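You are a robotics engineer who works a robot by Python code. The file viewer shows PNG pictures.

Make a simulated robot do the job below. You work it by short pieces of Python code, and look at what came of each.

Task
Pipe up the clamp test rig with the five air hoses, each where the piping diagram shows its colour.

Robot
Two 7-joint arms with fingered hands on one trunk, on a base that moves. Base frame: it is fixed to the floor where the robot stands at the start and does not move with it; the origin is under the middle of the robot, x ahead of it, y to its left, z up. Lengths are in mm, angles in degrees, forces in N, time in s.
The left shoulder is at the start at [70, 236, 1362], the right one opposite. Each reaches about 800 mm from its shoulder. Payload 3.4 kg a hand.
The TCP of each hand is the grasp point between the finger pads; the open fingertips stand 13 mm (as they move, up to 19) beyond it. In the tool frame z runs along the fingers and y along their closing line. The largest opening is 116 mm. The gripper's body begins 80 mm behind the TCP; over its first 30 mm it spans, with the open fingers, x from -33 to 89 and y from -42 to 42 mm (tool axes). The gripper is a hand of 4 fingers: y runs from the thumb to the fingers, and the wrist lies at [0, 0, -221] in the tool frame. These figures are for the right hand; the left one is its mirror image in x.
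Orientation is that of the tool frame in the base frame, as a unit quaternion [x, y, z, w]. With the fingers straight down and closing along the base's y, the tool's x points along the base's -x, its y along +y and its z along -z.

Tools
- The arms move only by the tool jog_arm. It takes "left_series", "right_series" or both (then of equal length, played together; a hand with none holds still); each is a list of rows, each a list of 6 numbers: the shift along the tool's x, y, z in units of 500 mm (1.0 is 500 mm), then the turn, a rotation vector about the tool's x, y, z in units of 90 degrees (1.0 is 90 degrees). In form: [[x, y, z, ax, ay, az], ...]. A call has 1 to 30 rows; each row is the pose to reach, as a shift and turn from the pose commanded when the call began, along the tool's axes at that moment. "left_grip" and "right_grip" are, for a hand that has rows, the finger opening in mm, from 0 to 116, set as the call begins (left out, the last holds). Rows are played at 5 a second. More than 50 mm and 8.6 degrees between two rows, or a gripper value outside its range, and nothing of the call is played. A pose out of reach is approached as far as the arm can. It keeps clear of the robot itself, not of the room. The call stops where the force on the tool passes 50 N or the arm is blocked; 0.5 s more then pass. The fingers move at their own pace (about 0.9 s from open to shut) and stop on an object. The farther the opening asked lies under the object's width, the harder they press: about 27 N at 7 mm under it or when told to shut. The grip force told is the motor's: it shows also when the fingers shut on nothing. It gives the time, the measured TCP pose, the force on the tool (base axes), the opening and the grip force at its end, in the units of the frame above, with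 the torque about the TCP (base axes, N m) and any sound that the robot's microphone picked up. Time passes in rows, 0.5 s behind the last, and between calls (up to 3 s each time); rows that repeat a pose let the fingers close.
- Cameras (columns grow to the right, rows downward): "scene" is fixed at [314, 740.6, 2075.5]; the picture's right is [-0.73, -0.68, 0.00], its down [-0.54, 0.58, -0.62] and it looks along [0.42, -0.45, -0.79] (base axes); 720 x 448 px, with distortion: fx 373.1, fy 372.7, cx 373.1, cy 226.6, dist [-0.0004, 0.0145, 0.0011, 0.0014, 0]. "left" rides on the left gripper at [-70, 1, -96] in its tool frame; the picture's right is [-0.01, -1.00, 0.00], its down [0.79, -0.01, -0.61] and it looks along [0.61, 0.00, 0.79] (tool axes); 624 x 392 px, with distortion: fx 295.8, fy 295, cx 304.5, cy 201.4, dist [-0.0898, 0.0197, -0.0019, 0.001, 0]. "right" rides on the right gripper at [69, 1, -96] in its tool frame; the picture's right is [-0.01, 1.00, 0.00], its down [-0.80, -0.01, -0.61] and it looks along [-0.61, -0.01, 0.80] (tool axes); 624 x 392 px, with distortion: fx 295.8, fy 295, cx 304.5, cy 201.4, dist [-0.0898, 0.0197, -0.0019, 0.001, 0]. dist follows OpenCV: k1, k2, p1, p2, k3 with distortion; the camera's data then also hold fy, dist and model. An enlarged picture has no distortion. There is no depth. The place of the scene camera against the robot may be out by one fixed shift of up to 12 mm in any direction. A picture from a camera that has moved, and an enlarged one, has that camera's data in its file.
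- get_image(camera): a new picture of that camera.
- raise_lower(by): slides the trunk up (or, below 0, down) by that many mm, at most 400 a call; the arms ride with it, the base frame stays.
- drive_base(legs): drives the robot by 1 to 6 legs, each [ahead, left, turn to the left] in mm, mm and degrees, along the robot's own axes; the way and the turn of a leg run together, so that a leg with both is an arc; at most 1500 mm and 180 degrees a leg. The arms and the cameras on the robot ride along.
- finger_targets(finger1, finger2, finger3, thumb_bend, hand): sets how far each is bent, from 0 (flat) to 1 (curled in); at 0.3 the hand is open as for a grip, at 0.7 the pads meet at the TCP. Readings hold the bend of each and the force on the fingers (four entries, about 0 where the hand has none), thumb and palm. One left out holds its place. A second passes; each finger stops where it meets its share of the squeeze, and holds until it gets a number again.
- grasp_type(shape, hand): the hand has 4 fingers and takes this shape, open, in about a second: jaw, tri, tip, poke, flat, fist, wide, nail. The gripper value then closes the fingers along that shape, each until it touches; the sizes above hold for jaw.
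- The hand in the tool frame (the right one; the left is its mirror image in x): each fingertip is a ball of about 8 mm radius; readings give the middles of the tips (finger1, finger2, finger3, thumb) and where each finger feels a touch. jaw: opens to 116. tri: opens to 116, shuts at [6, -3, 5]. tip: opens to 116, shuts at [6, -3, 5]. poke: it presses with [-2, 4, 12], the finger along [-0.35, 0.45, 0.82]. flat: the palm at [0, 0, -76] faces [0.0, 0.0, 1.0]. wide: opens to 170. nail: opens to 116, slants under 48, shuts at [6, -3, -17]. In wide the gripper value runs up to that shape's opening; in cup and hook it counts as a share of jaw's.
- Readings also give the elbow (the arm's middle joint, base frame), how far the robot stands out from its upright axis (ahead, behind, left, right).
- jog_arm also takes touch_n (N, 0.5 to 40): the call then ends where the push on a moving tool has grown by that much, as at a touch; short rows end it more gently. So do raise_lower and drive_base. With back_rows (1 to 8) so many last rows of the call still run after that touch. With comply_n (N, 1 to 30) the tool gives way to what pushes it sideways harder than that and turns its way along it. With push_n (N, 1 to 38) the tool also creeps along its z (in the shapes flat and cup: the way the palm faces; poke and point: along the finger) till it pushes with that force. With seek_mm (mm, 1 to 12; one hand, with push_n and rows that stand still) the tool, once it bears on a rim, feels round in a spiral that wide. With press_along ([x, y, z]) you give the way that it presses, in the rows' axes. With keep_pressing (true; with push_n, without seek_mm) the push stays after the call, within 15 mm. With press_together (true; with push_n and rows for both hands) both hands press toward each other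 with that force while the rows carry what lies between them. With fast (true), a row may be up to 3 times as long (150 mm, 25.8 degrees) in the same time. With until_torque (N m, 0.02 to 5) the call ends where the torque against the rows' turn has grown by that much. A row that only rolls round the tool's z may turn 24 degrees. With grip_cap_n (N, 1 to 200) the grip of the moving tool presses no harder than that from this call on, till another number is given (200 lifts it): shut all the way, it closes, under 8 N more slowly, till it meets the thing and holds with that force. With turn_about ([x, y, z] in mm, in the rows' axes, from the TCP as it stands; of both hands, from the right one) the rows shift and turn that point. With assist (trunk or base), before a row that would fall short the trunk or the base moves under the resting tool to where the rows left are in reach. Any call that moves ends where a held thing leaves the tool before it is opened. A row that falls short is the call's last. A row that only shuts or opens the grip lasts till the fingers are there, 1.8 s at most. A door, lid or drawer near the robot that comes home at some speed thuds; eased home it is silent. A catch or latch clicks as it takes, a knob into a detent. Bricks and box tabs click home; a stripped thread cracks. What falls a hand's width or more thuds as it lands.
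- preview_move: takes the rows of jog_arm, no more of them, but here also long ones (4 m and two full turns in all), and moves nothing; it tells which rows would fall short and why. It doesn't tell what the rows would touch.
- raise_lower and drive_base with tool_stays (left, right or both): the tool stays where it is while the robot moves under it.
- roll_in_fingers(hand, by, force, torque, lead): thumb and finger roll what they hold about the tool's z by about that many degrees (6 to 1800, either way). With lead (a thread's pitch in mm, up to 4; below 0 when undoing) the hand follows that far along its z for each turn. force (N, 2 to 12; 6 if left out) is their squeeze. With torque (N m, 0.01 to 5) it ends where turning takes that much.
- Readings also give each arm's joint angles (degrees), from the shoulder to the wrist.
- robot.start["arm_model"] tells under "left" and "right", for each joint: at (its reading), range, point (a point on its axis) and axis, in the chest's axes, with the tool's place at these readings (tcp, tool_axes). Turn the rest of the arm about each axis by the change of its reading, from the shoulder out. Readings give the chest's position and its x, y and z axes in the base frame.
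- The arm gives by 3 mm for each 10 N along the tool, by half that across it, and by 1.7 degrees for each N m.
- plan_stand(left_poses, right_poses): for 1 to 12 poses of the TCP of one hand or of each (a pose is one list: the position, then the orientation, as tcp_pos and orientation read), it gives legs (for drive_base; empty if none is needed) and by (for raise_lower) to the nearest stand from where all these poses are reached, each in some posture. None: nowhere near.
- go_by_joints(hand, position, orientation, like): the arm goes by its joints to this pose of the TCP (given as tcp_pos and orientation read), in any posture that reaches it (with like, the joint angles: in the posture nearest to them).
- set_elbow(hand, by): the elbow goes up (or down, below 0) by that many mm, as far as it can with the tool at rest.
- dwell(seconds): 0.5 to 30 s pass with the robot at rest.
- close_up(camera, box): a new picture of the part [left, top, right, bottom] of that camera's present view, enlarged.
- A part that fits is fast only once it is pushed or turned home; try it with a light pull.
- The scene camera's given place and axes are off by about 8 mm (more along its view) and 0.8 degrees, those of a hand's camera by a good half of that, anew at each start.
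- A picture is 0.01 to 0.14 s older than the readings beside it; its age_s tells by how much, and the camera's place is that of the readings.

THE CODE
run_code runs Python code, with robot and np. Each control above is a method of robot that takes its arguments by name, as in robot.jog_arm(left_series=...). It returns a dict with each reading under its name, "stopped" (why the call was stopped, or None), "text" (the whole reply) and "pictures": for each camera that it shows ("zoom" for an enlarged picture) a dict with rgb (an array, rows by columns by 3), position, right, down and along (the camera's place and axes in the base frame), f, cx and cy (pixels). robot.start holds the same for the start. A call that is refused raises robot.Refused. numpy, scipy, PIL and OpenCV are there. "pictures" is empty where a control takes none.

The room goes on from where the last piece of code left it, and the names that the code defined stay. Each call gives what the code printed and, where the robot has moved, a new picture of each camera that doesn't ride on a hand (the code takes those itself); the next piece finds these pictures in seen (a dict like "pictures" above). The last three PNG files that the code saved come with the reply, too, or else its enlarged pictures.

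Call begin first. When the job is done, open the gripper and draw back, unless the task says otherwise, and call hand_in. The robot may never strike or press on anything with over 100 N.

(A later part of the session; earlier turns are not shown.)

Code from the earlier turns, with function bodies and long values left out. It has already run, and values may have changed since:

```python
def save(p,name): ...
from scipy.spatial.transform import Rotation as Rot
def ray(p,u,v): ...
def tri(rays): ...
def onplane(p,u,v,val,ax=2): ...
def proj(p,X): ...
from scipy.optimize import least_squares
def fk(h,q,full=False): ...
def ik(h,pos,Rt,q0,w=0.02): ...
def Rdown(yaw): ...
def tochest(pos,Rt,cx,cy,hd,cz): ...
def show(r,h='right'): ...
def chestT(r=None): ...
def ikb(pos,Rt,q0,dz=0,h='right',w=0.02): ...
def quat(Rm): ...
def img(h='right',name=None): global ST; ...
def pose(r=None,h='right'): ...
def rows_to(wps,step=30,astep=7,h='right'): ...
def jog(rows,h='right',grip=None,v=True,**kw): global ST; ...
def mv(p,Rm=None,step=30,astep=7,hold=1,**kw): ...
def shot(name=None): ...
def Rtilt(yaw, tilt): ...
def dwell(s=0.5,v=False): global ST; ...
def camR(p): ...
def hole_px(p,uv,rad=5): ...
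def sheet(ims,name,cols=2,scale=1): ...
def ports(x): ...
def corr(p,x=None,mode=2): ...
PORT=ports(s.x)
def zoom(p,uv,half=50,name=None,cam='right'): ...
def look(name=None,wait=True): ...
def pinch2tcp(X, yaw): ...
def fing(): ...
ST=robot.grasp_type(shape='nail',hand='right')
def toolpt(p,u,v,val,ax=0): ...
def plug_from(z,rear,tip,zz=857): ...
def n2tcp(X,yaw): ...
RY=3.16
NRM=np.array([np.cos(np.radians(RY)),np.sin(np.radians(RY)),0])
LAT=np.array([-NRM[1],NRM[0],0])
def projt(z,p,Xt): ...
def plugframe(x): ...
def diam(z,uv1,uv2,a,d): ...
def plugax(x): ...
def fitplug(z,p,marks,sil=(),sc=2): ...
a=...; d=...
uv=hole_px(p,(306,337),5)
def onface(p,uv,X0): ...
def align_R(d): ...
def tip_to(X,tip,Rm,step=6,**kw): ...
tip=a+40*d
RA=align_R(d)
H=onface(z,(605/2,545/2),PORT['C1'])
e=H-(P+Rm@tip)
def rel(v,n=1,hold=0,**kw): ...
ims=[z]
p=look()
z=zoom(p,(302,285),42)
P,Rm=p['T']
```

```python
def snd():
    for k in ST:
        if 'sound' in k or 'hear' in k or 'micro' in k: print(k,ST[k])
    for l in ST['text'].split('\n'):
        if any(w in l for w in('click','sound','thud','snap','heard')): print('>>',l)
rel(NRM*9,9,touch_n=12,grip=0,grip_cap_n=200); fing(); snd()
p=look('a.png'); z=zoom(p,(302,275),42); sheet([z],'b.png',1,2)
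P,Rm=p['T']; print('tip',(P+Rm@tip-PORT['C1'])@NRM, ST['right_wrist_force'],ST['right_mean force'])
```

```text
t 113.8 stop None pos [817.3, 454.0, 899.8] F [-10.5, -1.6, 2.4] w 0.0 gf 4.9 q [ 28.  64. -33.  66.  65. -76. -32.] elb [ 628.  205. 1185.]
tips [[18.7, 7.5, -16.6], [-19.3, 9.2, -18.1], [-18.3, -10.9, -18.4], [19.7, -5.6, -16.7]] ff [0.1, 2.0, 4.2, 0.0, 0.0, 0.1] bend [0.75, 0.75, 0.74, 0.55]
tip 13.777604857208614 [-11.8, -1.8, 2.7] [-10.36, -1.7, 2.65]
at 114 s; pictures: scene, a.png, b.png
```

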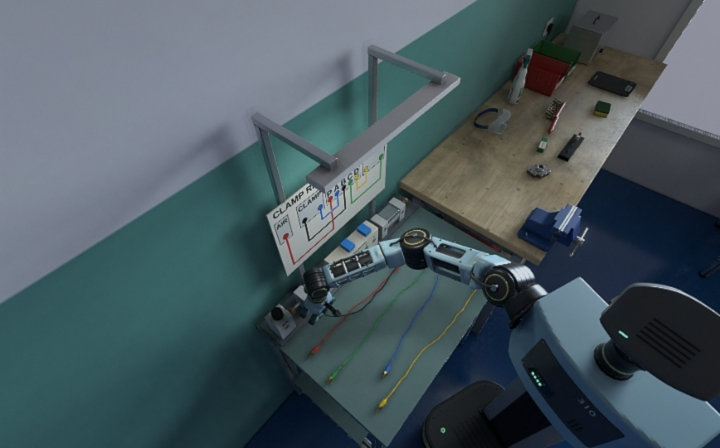

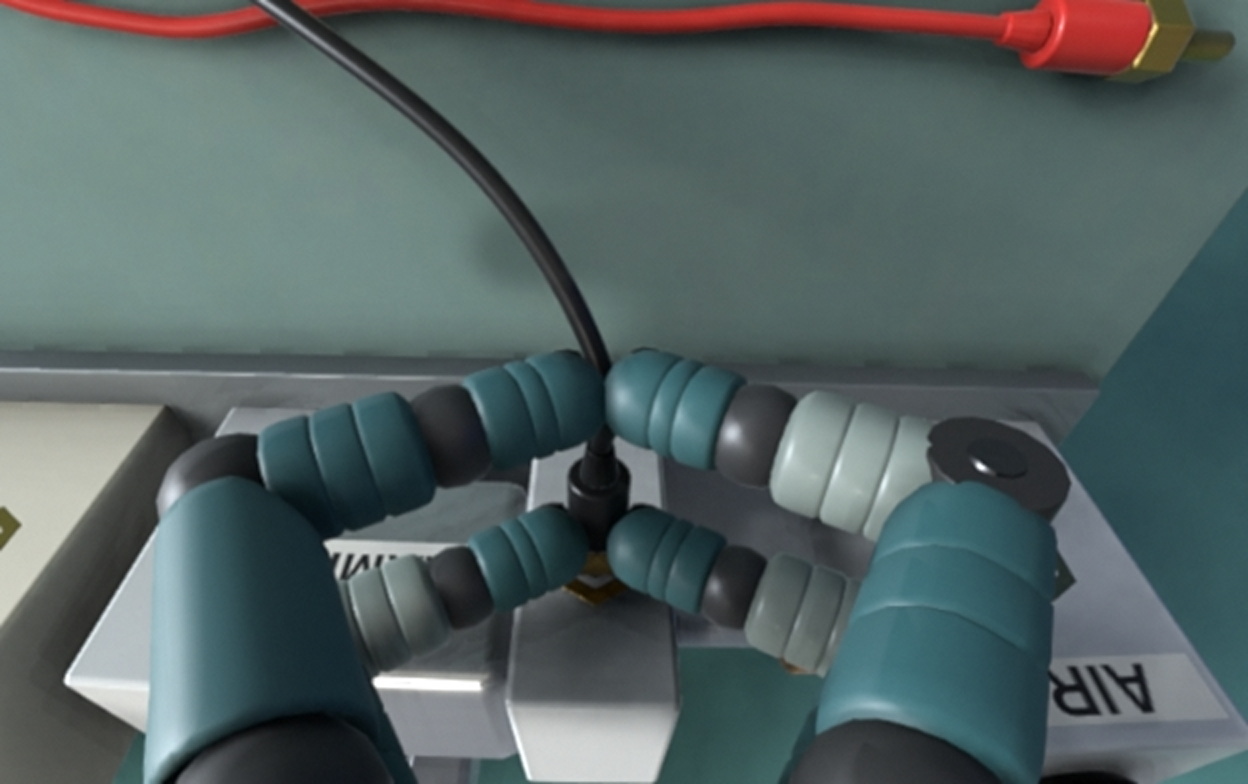

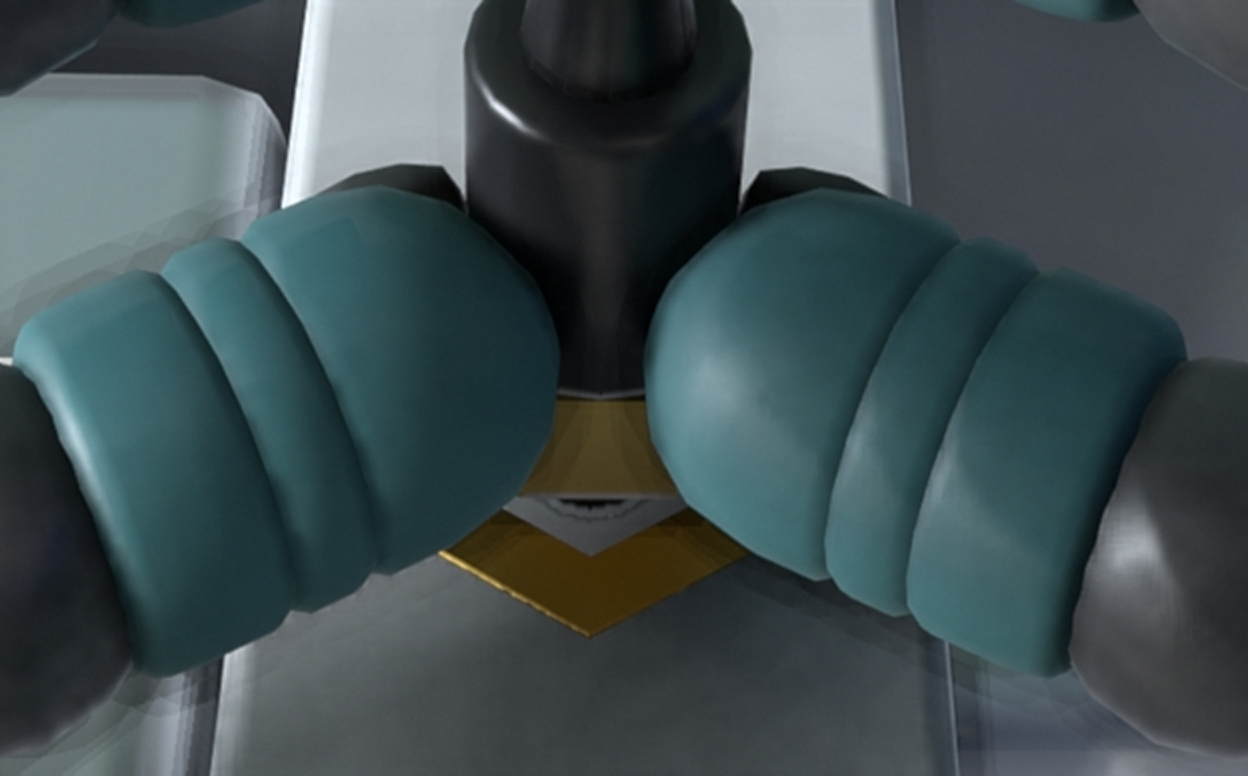

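```python
rel(-NRM*3+[0,0,-1],2,hold=1); fing()
jog([[0]*6]*4,grip=22); fing()
p=look('a.png'); z=zoom(p,(302,268),42); sheet([z],'b.png',1,2)
```

```text
t 115.0 stop None pos [817.1, 454.0, 899.6] F [-5.3, -2.1, 5.2] w 0.1 gf 5.2 q [ 28.  64. -33.  66.  65. -76. -32.] elb [ 631.  201. 1187.]
tips [[18.7, 7.5, -16.6], [-19.3, 9.2, -18.1], [-19.4, -10.4, -18.0], [19.7, -5.6, -16.7]] ff [0.0, 2.7, 5.0, 0.0, 0.0, 0.0] bend [0.75, 0.75, 0.74, 0.55]
t 117.0 stop None pos [818.3, 452.1, 899.6] F [-0.5, -0.1, 0.3] w 22.4 gf 0.0 q [ 28.  65. -33.  67.  65. -76. -32.] elb [ 630.  202. 1189.]
tips [[18.6, 18.4, -17.1], [-18.0, 18.9, -17.0], [-19.1, -19.4, -17.7], [18.2, -18.8, -18.5]] ff [0.1, 0.0, 0.0, 0.0, 0.0, 0.0] bend [0.67, 0.67, 0.67, 0.48]
at 118 s; pictures: scene, a.png, b.png
```

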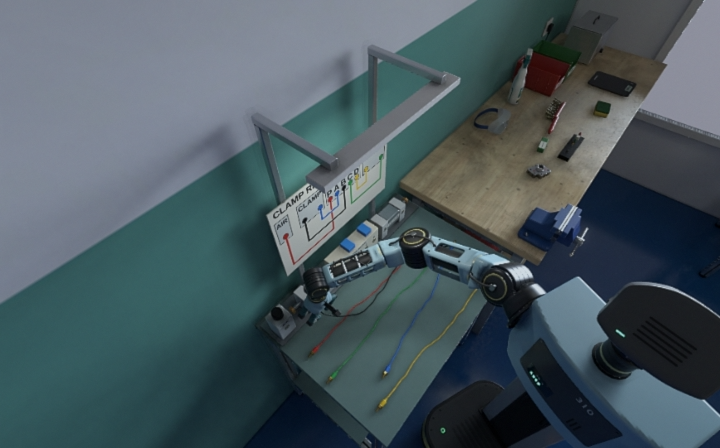

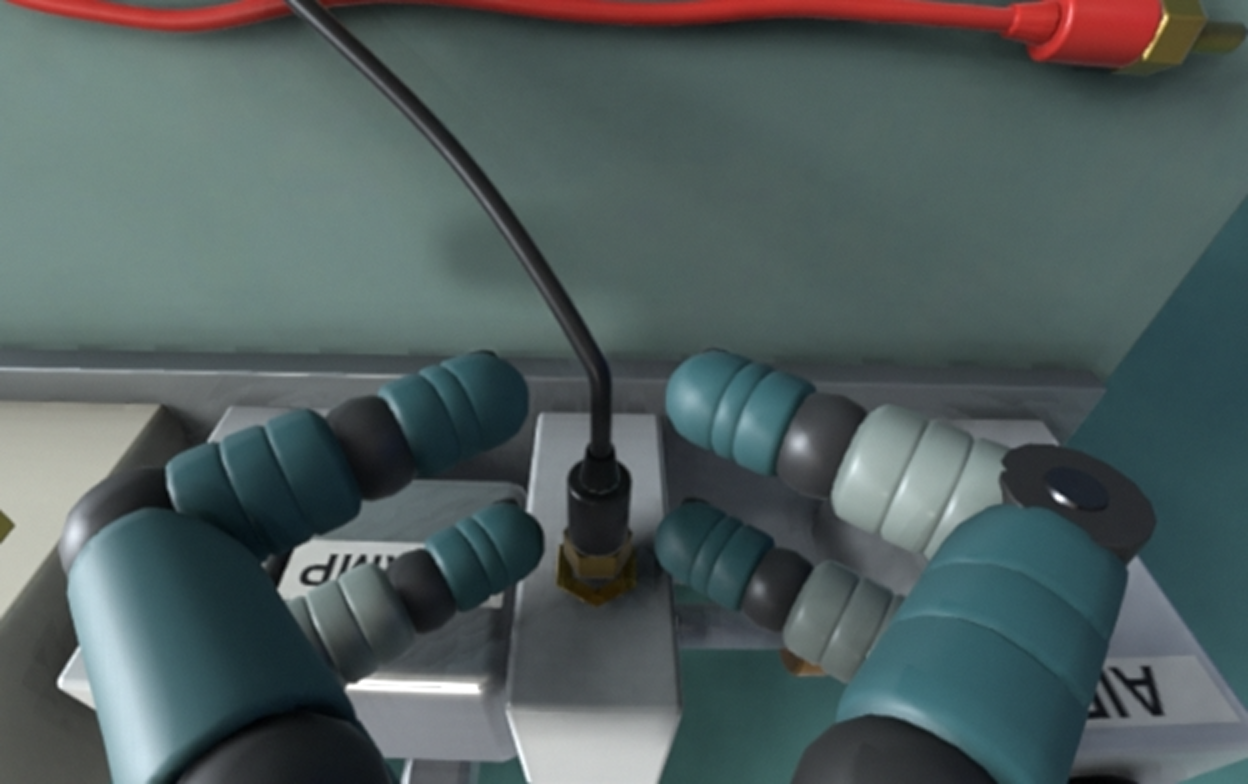

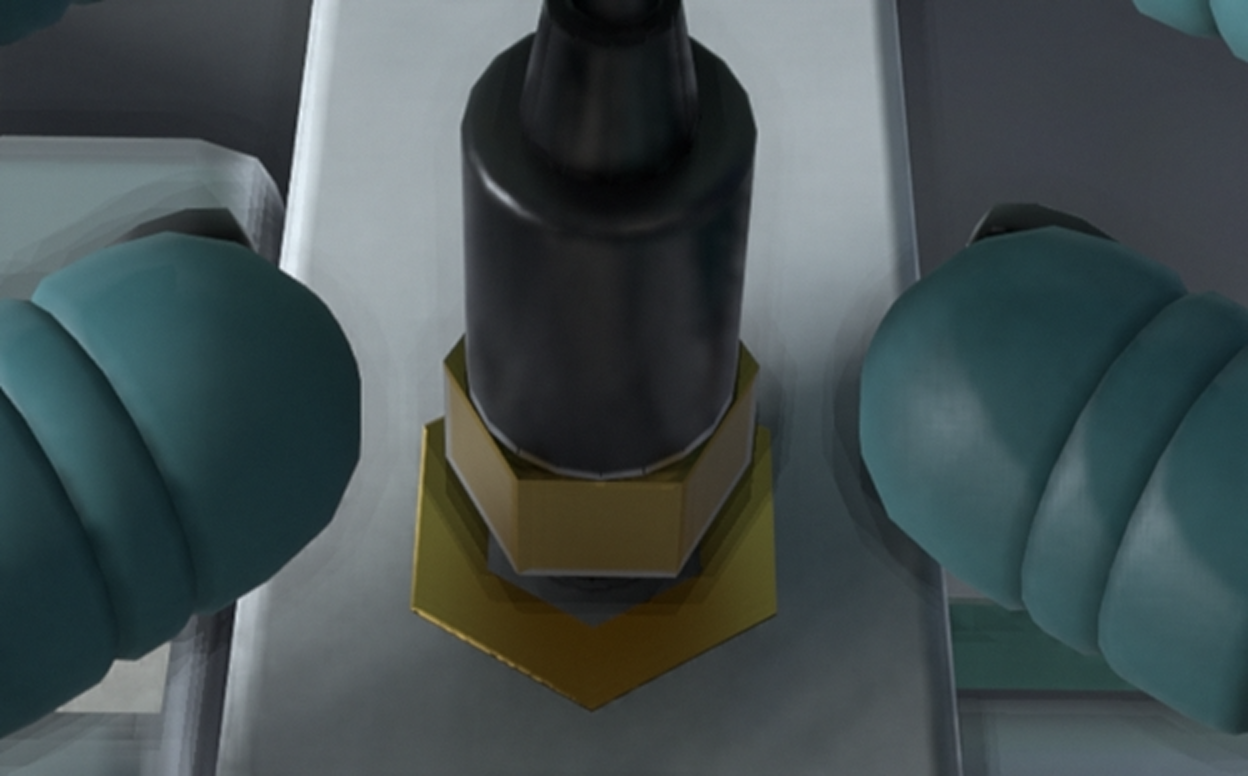

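```python
a,d=fitplug(z,p,[((0,0,0),(609,120)),((18,-3.7,6.5),(519,480)),((18,3.7,6.5),(684,483)),((26,-3.7,6.5),(520,573)),((26,3.7,6.5),(679,576)),((18,-7.45,0),(445,362)),((18,7.45,0),(759,366))],[(6.5,(462,140)),(6.5,(756,140))])
P,Rm=p['T']; A=P+Rm@a; D=Rm@d; 
hf=A+26*D-PORT['C1']; print('hex front n,lat,z',hf@NRM,hf@LAT,hf[2],'dir',D@NRM,D@LAT,D[2])
for uv in [(591,711),(412,609),(777,614),(425,426),(771,432)]:
    X=onface(z,(uv[0]/2,uv[1]/2),PORT['C1'])-PORT['C1']; print(X@LAT,X[2])
print(P,Rm)
```

```text
rear [ -5.36  -1.09 -12.3 ] dir [-1.   -0.03  0.08] yaw 1.9 pitch up -4.7 roll 0 tip [-45.2   -2.38  -8.99] res [ 0.2 -0.3  0.8  0.2 -0.8 -0.2  0.8  0.3 -1.1 -0.1  0.9  0.  -0.4  0.  -1.1 -0.9  0.   1.2]
hex front n,lat,z -3.4221331585664863 -0.10939272846117819 0.10316695769108719 dir 0.9997708464165144 -0.005796139475282814 0.020607266261980596
-0.3201623641799195 11.755027476310147
-9.216623870375871 6.559988308244897
8.738528512542793 6.558719654272181
-9.249343697318126 -3.8449787749930238
8.754156876933273 -3.790176089923648
[818.03 452.57 898.37] [[-0.99 -0.08  0.1 ]
 [-0.08  1.    0.01]
 [-0.1  -0.   -0.99]]
at 118 s; pictures: none, as the robot has not moved
```

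```python
PIN=np.array([-19.2,0,-18.])
Rm=Rtilt(RY,4)
tip_to(A+7*D+[0,0,-0.3],PIN,Rm,step=3,hold=2); 
p=look(); P,Rm=p['T']; e=A+7*D-(P+Rm@PIN); print('pinch err',e@NRM,e@LAT,e[2])
ims=[zoom(p,(302,272),42)]
jog([[0]*6]*6,grip=0,grip_cap_n=200); fing()
p=look(); ims.append(zoom(p,(302,272),42)); sheet(ims,'a.png')
```

```text
t 118.8 stop None pos [811.5, 451.9, 888.2] F [0.0, -0.5, -0.5] w 22.4 gf 0.1 q [ 27.  63. -33.  65.  66. -76. -32.] elb [ 631.  206. 1183.]
pinch err -0.6753300504142578 -0.5233516729556201 3.711667222781557
t 122.4 stop None pos [811.7, 453.4, 887.9] F [-1.9, -0.5, -1.0] w 1.4 gf 27.5 q [ 27.  63. -33.  65.  66. -76. -32.] elb [ 631.  206. 1183.]
tips [[19.0, 7.6, -19.6], [-18.9, 10.1, -18.5], [-19.0, -8.8, -18.6], [19.2, -7.3, -18.6]] ff [0.1, 22.0, 22.1, 0.0, 0.0, 0.1] bend [0.76, 0.74, 0.74, 0.54]
at 123 s; pictures: scene, a.png
```

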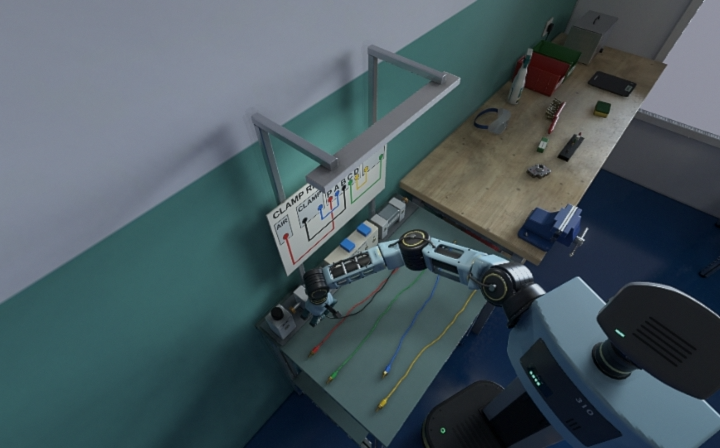

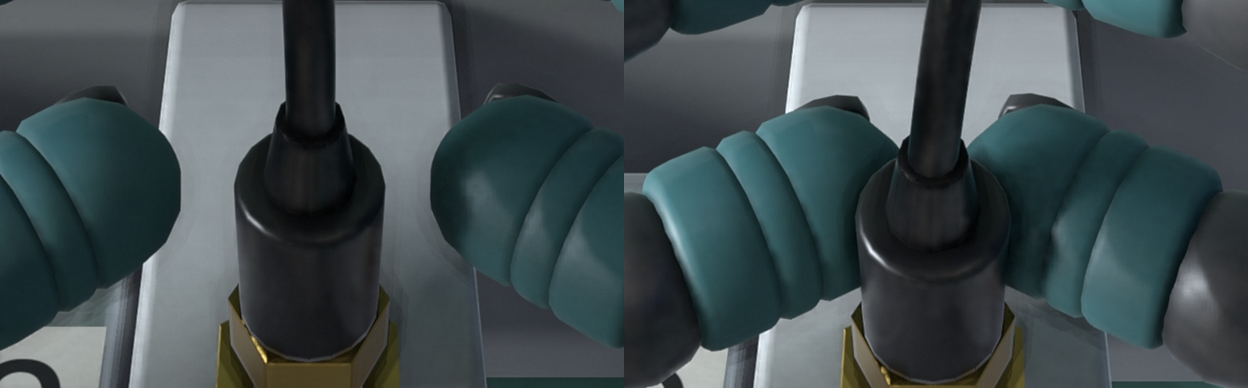

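```python
def servo(X,pt,Rm=None,tol=0.8,n=4):
    for i in range(n):
        p=look(); P,Rt=p['T']; e=np.array(X)-(P+Rt@pt)
        print(' servo err n,lat,z',np.round([e@NRM,e@LAT,e[2]],1))
        if np.linalg.norm(e)<tol or i==n-1: break
        rel(e*0.9,max(1,int(np.linalg.norm(e)/4)),hold=1,v=False)
    return p
jog([[0]*6]*4,grip=22)
p=servo(A+7*D,PIN)
ims=[zoom(p,(302,272),42)]
jog([[0]*6]*6,grip=0,grip_cap_n=200); fing()
p=look(); ims.append(zoom(p,(302,272),42)); sheet(ims,'a.png')
```

```text
t 125.3 stop None pos [809.1, 452.5, 888.6] F [0.6, 0.1, -0.5] w 22.2 gf 0.0 q [ 27.  64. -32.  65.  66. -76. -32.] elb [ 626.  204. 1181.]
 servo err n,lat,z [ 1.6 -0.8  3.3]
Traceback (most recent call last):
  File "code34", line 10, in <module>
    p=servo(A+7*D,PIN)
  File "code34", line 7, in servo
    rel(e*0.9,max(1,int(np.linalg.norm(e)/4)),hold=1,v=False)
    ~~~^^^^^^^^^^^^^^^^^^^^^^^^^^^^^^^^^^^^^^^^^^^^^^^^^^^^^^
TypeError: rel() got multiple values for argument 'v'
at 126 s; pictures: scene
```

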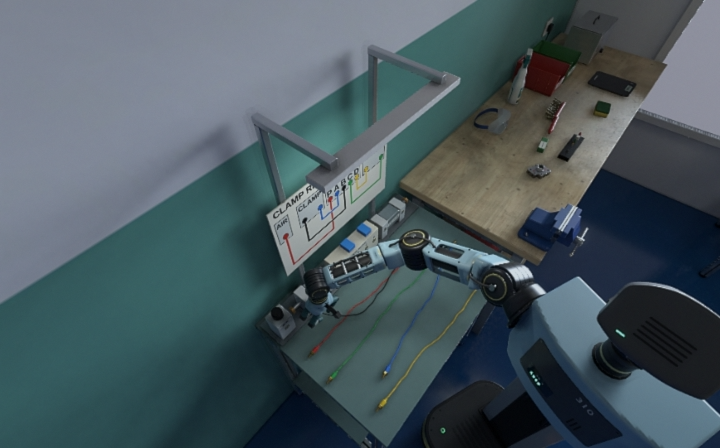

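```python
def rel(dv,n=1,hold=0,**kw):
    P,Rm=pose(); t=Rm.T@np.array(dv,float)/500
    rows=[list(t*(i+1)/n)+[0,0,0] for i in range(n)]
    return jog(rows+[rows[-1]]*hold,**kw)
p=servo(A+7*D,PIN)
ims=[zoom(p,(302,272),42)]
jog([[0]*6]*6,grip=0,grip_cap_n=200); fing()
p=look(); ims.append(zoom(p,(302,272),42)); sheet(ims,'a.png')
```

```text
servo err n,lat,z [ 1.6 -0.8  3.3]
 servo err n,lat,z [-1.3  0.3  0.1]
 servo err n,lat,z [-0.1  0.6 -0.1]
t 130.3 stop None pos [812.3, 451.2, 891.8] F [-0.6, 0.1, 0.1] w 0.8 gf 27.2 q [ 27.  64. -32.  66.  67. -76. -32.] elb [ 626.  205. 1185.]
tips [[19.1, 5.9, -18.8], [-18.5, 12.1, -17.5], [-19.2, -9.8, -18.1], [19.0, -4.8, -19.4]] ff [0.0, 23.1, 23.3, 0.0, 0.0, 0.0] bend [0.77, 0.73, 0.74, 0.55]
at 131 s; pictures: scene, a.png
```

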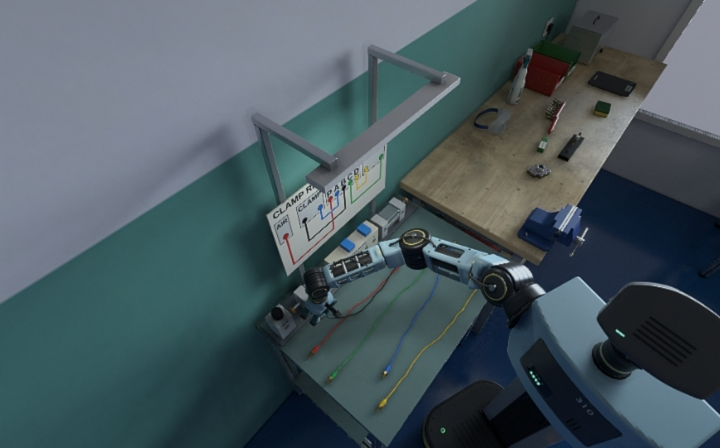

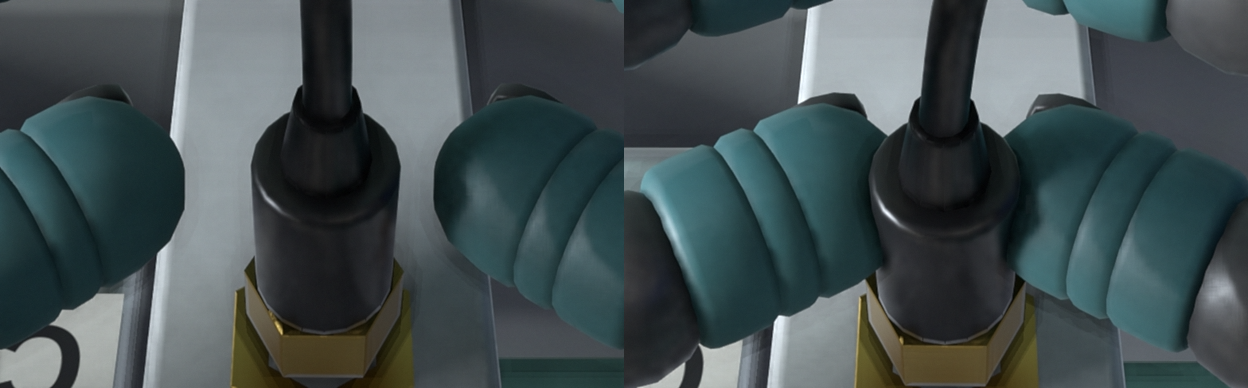

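```python
for i in range(5):
    rel(NRM*2,2,hold=2); snd(); print(ST.get('right_mean force'),ST['right_finger forces'])
    if -np.array(ST['right_mean force'])@NRM>22: break
p=look(); z=zoom(p,(302,280),42); sheet([z],'a.png',1,2)
```

```text
t 131.7 stop None pos [812.5, 451.4, 892.0] F [-4.1, -1.0, -0.2] w 0.7 gf 26.7 q [ 27.  64. -32.  65.  67. -76. -32.] elb [ 625.  202. 1181.]
[-4.76, -0.66, -0.08] [0.1, 23.2, 23.8, 0.0, 0.0, 0.0]
t 132.6 stop None pos [811.4, 451.9, 891.8] F [-9.2, -3.0, 0.3] w 0.7 gf 26.7 q [ 28.  64. -32.  65.  66. -76. -32.] elb [ 628.  203. 1183.]
[-9.07, -1.94, 0.14] [0.1, 22.6, 25.0, 0.0, 0.0, 0.0]
t 133.7 stop None pos [812.3, 452.1, 892.7] F [-11.9, -3.7, -0.1] w 0.6 gf 26.4 q [ 28.  63. -32.  64.  66. -76. -33.] elb [ 626.  206. 1180.]
[-12.37, -3.18, 0.06] [0.1, 22.8, 25.6, 0.0, 0.1, 0.0]
t 134.6 stop None pos [812.7, 452.2, 893.0] F [-16.0, -4.0, 0.1] w 0.7 gf 27.7 q [ 28.  63. -33.  64.  66. -76. -33.] elb [ 630.  208. 1181.]
[-15.88, -3.79, -0.03] [0.1, 22.5, 26.4, 0.0, 0.0, 0.1]
t 135.5 stop None pos [815.3, 451.4, 892.7] F [-19.3, -3.1, 0.3] w 0.7 gf 26.6 q [ 29.  63. -33.  63.  66. -76. -33.] elb [ 628.  211. 1182.]
[-18.86, -3.17, 0.42] [0.0, 22.7, 26.3, 0.1, 0.0, 0.0]
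at 136 s; pictures: scene, a.png
```

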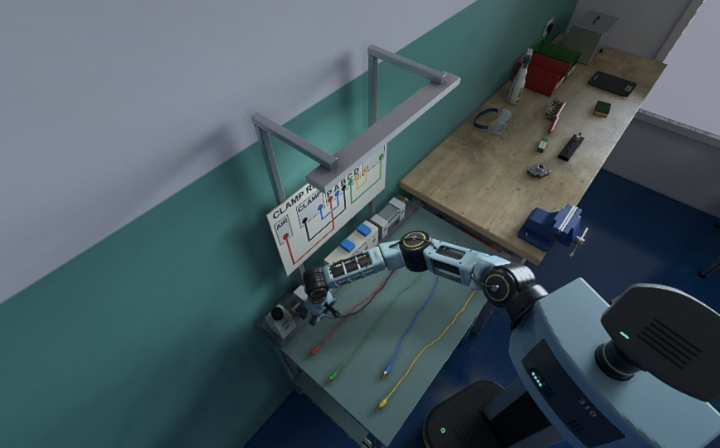

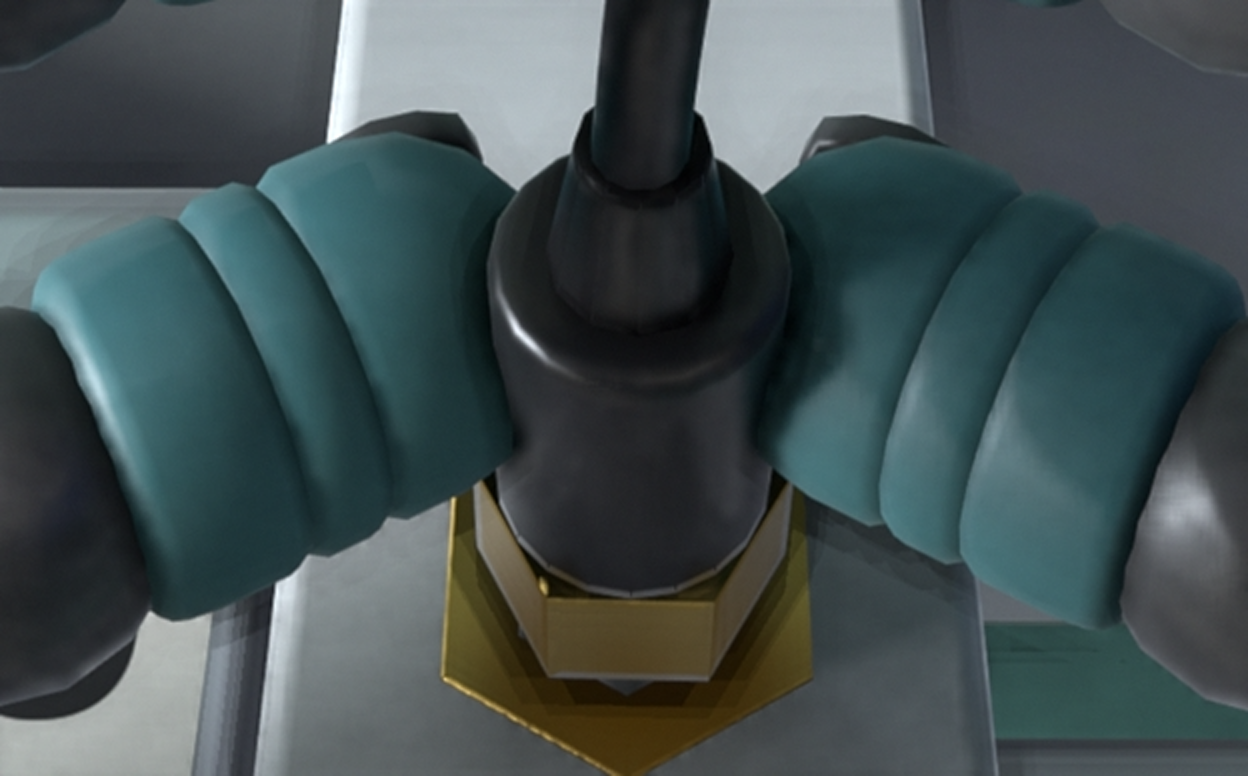

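```python
ims=[]
for i in range(4):
    rel(NRM*2-LAT*0.4,2,hold=2); snd(); print(ST.get('right_mean force'),ST['right_finger forces'])
    p=look(wait=False); ims.append(zoom(p,(302,285),42))
    if -np.array(ST['right_mean force'])@NRM>30: break
sheet(ims,'a.png')
```

```text
t 136.9 stop None pos [818.4, 451.3, 890.9] F [-15.0, -2.3, 0.6] w 0.7 gf 27.0 q [ 29.  62. -33.  62.  66. -76. -34.] elb [ 627.  212. 1181.]
heard snap
>> heard: snap
[-15.54, -2.58, -0.21] [0.0, 22.7, 26.0, 0.0, 0.1, 0.1]
t 137.8 stop None pos [818.6, 451.3, 890.9] F [-19.5, -3.0, -0.8] w 0.7 gf 26.7 q [ 29.  62. -33.  62.  66. -76. -34.] elb [ 628.  212. 1182.]
[-18.17, -3.08, 0.36] [0.1, 22.9, 25.8, 0.1, 0.0, 0.0]
t 138.7 stop None pos [818.9, 451.2, 890.9] F [-23.1, -3.7, 0.6] w 0.7 gf 27.4 q [ 29.  62. -33.  61.  66. -76. -35.] elb [ 628.  212. 1182.]
[-22.96, -2.51, 0.12] [0.0, 23.2, 25.6, 0.0, 0.0, 0.1]
t 139.6 stop None pos [817.1, 451.8, 891.3] F [-28.0, -2.6, -0.5] w 0.7 gf 26.9 q [ 30.  62. -33.  61.  66. -76. -35.] elb [ 629.  213. 1178.]
[-26.62, -2.22, 0.02] [0.0, 23.4, 25.4, 0.0, 0.1, 0.0]
at 140 s; pictures: scene, a.png
```

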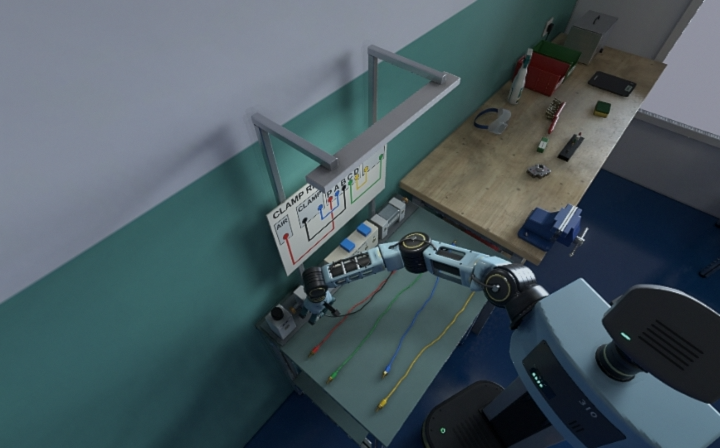

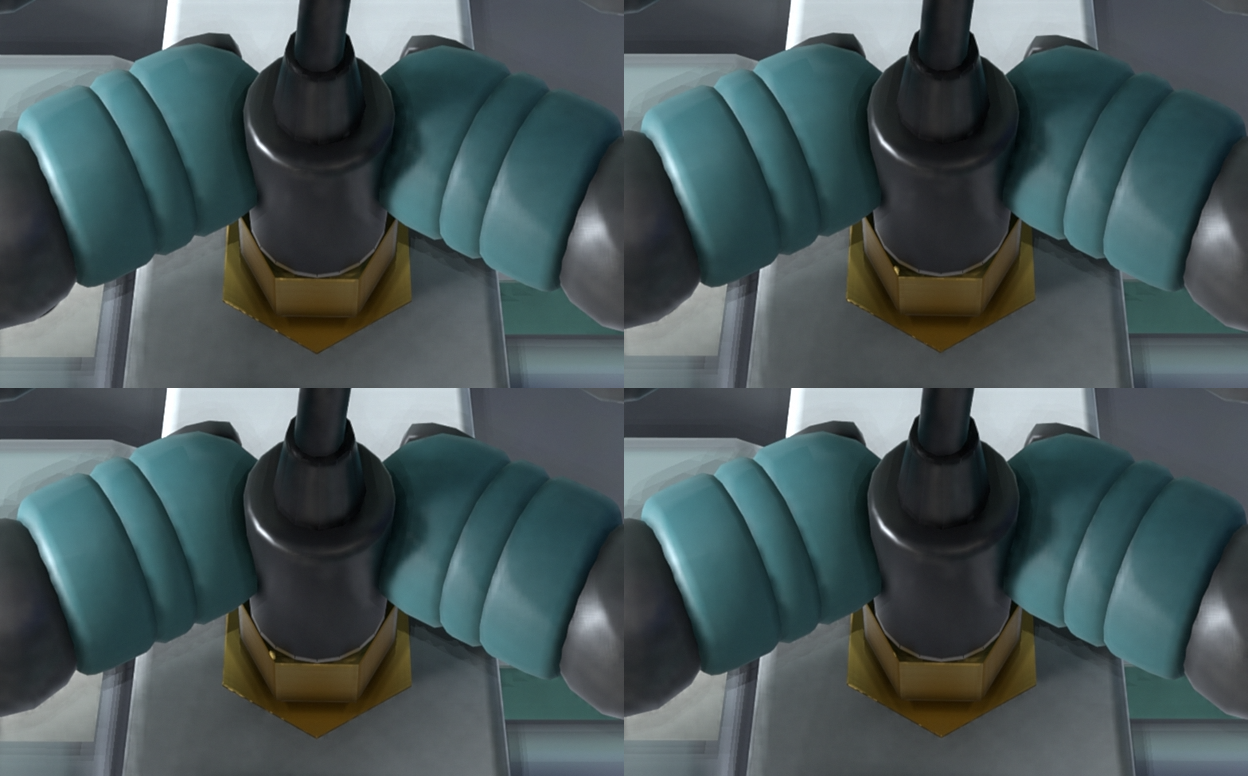

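```python
def Fn(): return float(np.array(ST['right_mean force'])@NRM)
def pulltest(target=4.0):
    for i in range(12):
        f=Fn()
        if f>target-0.8: break
        s_=float(np.clip((target-f)/2.6,0.7,6))
        rel(-NRM*s_,max(1,int(s_/2)),hold=2,v=False); snd()
    P,Rm=pose(); print('pull',round(Fn(),1),'at',P)
pulltest()
p=look(); ims=[zoom(p,(302,280),42)]
rel(NRM*1.5,1,hold=1); jog([[0]*6]*4,grip=24)
p=look(); ims.append(zoom(p,(302,280),42)); sheet(ims,'a.png')
rel([0,0,25]-NRM*8,4); rel([0,0,60]-NRM*30,4)
p=look('b.png')
```

```text
pull 6.1 at [816.4 451.5 891.2]
t 144.4 stop None pos [816.6, 451.5, 891.3] F [2.0, 3.4, 0.1] w 0.7 gf 26.7 q [ 28.  64. -32.  64.  66. -77. -33.] elb [ 628.  207. 1181.]
t 146.0 stop None pos [816.0, 450.0, 893.4] F [0.5, 0.6, 0.4] w 24.3 gf 0.2 q [ 28.  64. -32.  64.  66. -76. -33.] elb [ 627.  204. 1183.]
t 147.9 stop None pos [807.5, 450.2, 917.5] F [0.7, 0.6, 0.1] w 24.3 gf 0.0 q [ 26.  67. -31.  71.  68. -79. -30.] elb [ 636.  195. 1197.]
t 149.1 stop None pos [776.9, 447.9, 978.3] F [-0.4, 0.0, 0.5] w 24.3 gf 0.1 q [ 22.  76. -27.  85.  74. -84. -21.] elb [ 642.  166. 1231.]
at 150 s; pictures: scene, a.png, b.png
```

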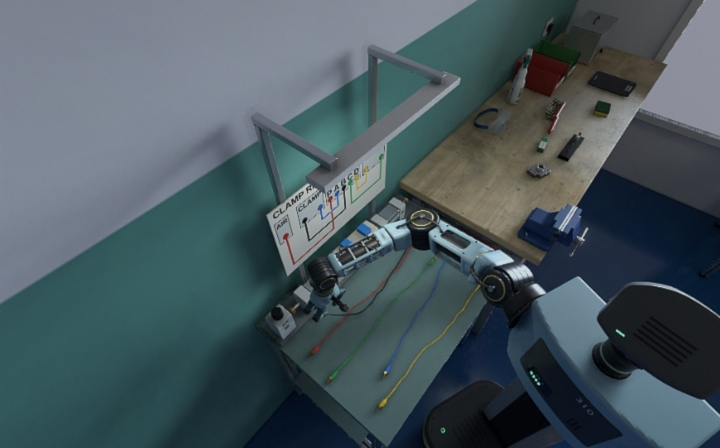

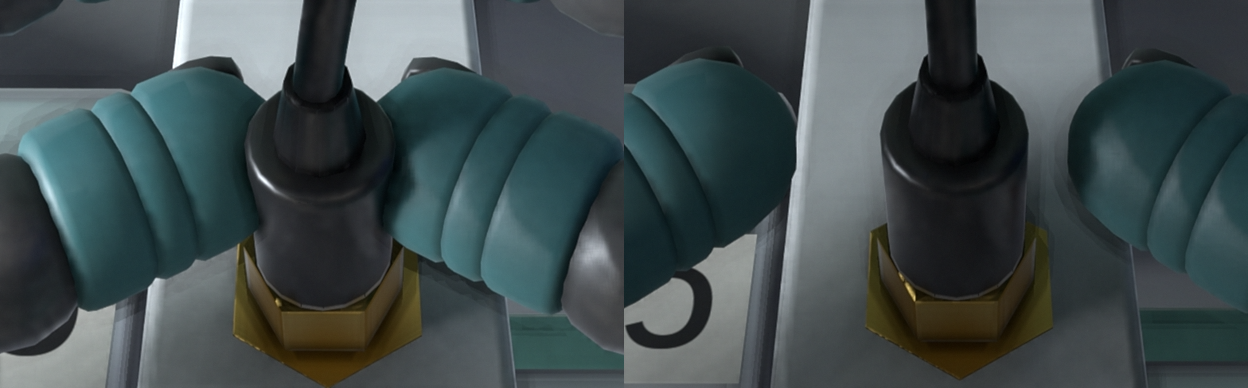

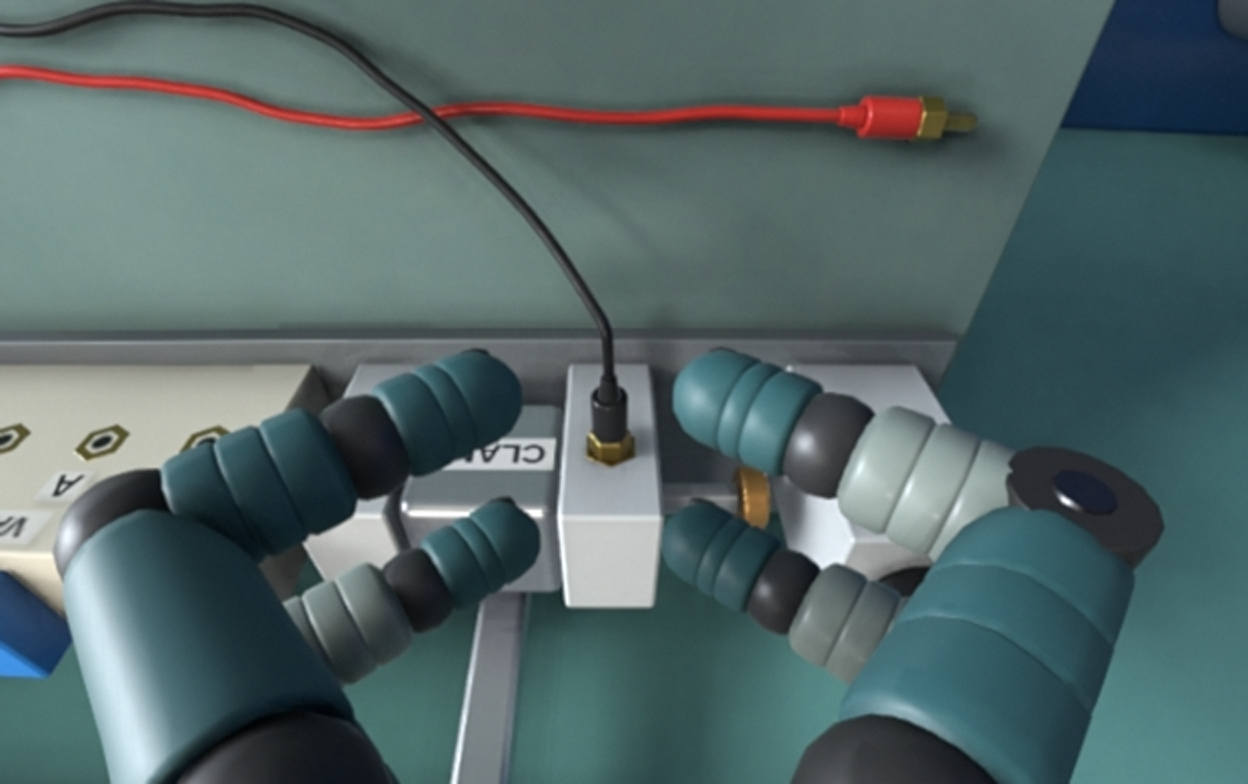

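```python
mv([740,200,1000],Rdown(-30),step=35)
p=look('a.png')
zs=robot.close_up(camera='scene',box=[280,200,500,340])['pictures']['zoom']; save(zs,'b.png')
```

```text
t 152.0 stop None pos [740.1, 199.6, 999.4] F [0.7, -0.5, -0.2] w 24.3 gf 0.1 q [ 25. 131. -77. 112. 120. -41. -17.] elb [ 566.   74. 1440.]
at 152 s; pictures: scene, a.png, b.png
```

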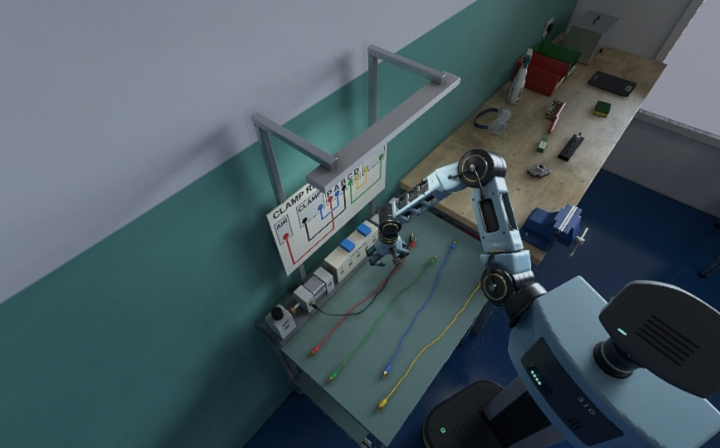

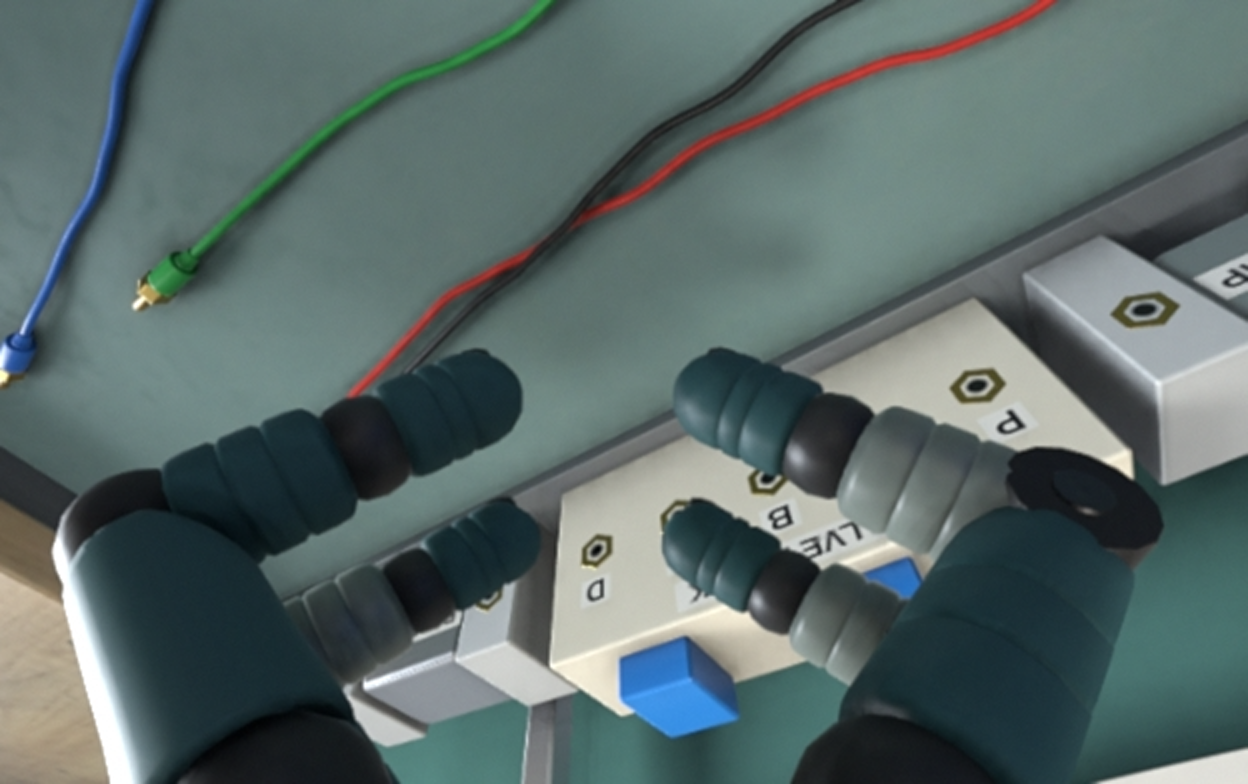

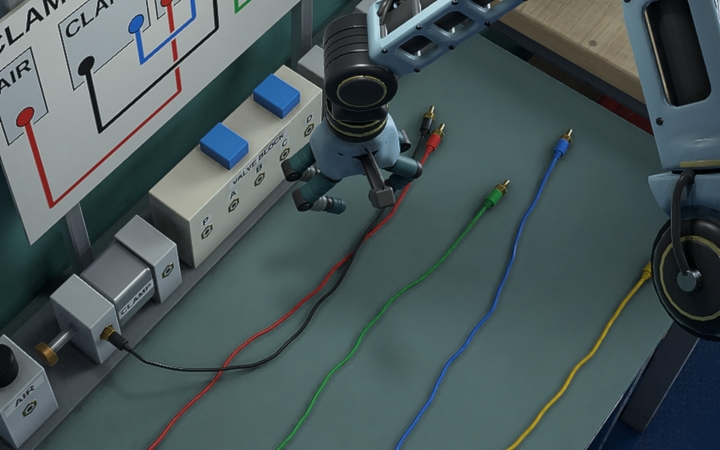

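```python
print(onplane(zs,427,124,857),onplane(zs,433,142,857))
mv([770,50,950],Rdown(-65),step=30)
p=look('a.png')
```

```text
[807.34 -16.76 857.  ] [784.28  -0.29 857.  ]
t 154.3 stop None pos [769.3, 48.8, 949.9] F [-0.5, 0.7, -0.2] w 24.3 gf 0.0 q [  37.  126. -105.   93.  137.  -37.  -17.] elb [ 566.   43. 1403.]
at 155 s; pictures: scene, a.png
```

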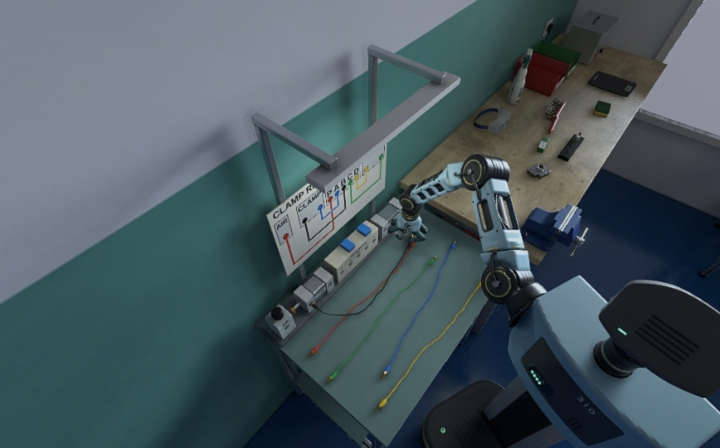

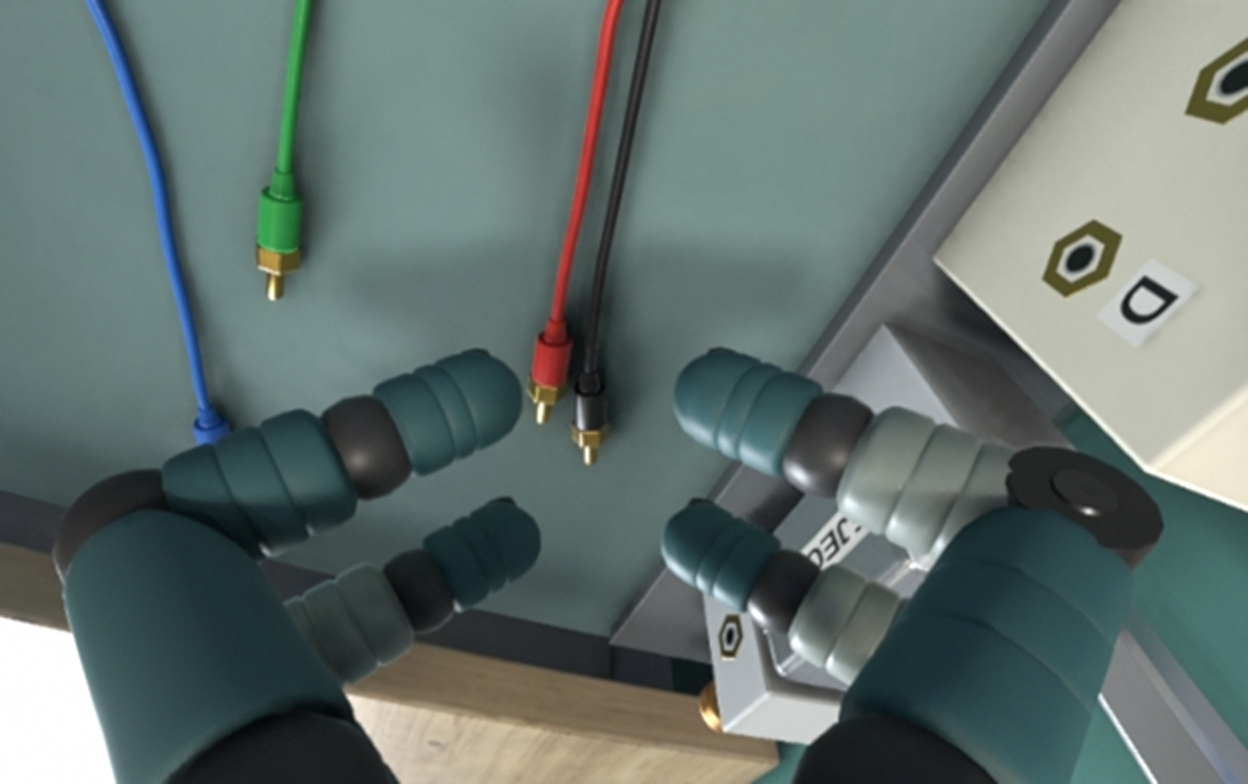

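```python
def drive_y(dy,dx=0):
    global ST
    hd=np.radians(ST['robot x, y, heading'][2]); dx=dx-dy*np.tan(np.radians(RY))*0
    ST=robot.drive_base(legs=[[dx*np.cos(hd)+dy*np.sin(hd),-dx*np.sin(hd)+dy*np.cos(hd),0]]); show(ST); print(ST['robot x, y, heading'])
mv([730,250,1000],Rdown(10),step=35)
drive_y(130,-4)
mv([745,490,930],Rdown(93),step=30)
p=look('a.png')
uv=proj(p,[743.5,548,857])[0]; z=zoom(p,uv,45); sheet([z],'b.png',1,2)
```

```text
t 157.6 stop None pos [729.5, 252.6, 1000.5] F [0.4, 0.3, -0.1] w 24.3 gf 0.2 q [ 29. 126. -70. 114. 111. -48. -43.] elb [ 581.   72. 1419.]
t 159.7 stop None pos [726.2, 382.4, 1001.0] F [-0.3, -0.8, 0.0] w 24.3 gf 0.0 q [ 29. 126. -70. 114. 111. -48. -44.] elb [ 574.  202. 1416.]
[128.3, 351.2, 70.2]
t 162.9 stop None pos [745.0, 490.8, 930.3] F [0.9, -0.4, 0.5] w 24.3 gf 0.0 q [  28.   97.  -59.   97.   94.  -59. -112.] elb [ 631.  250. 1311.]
at 163 s; pictures: scene, a.png, b.png
```

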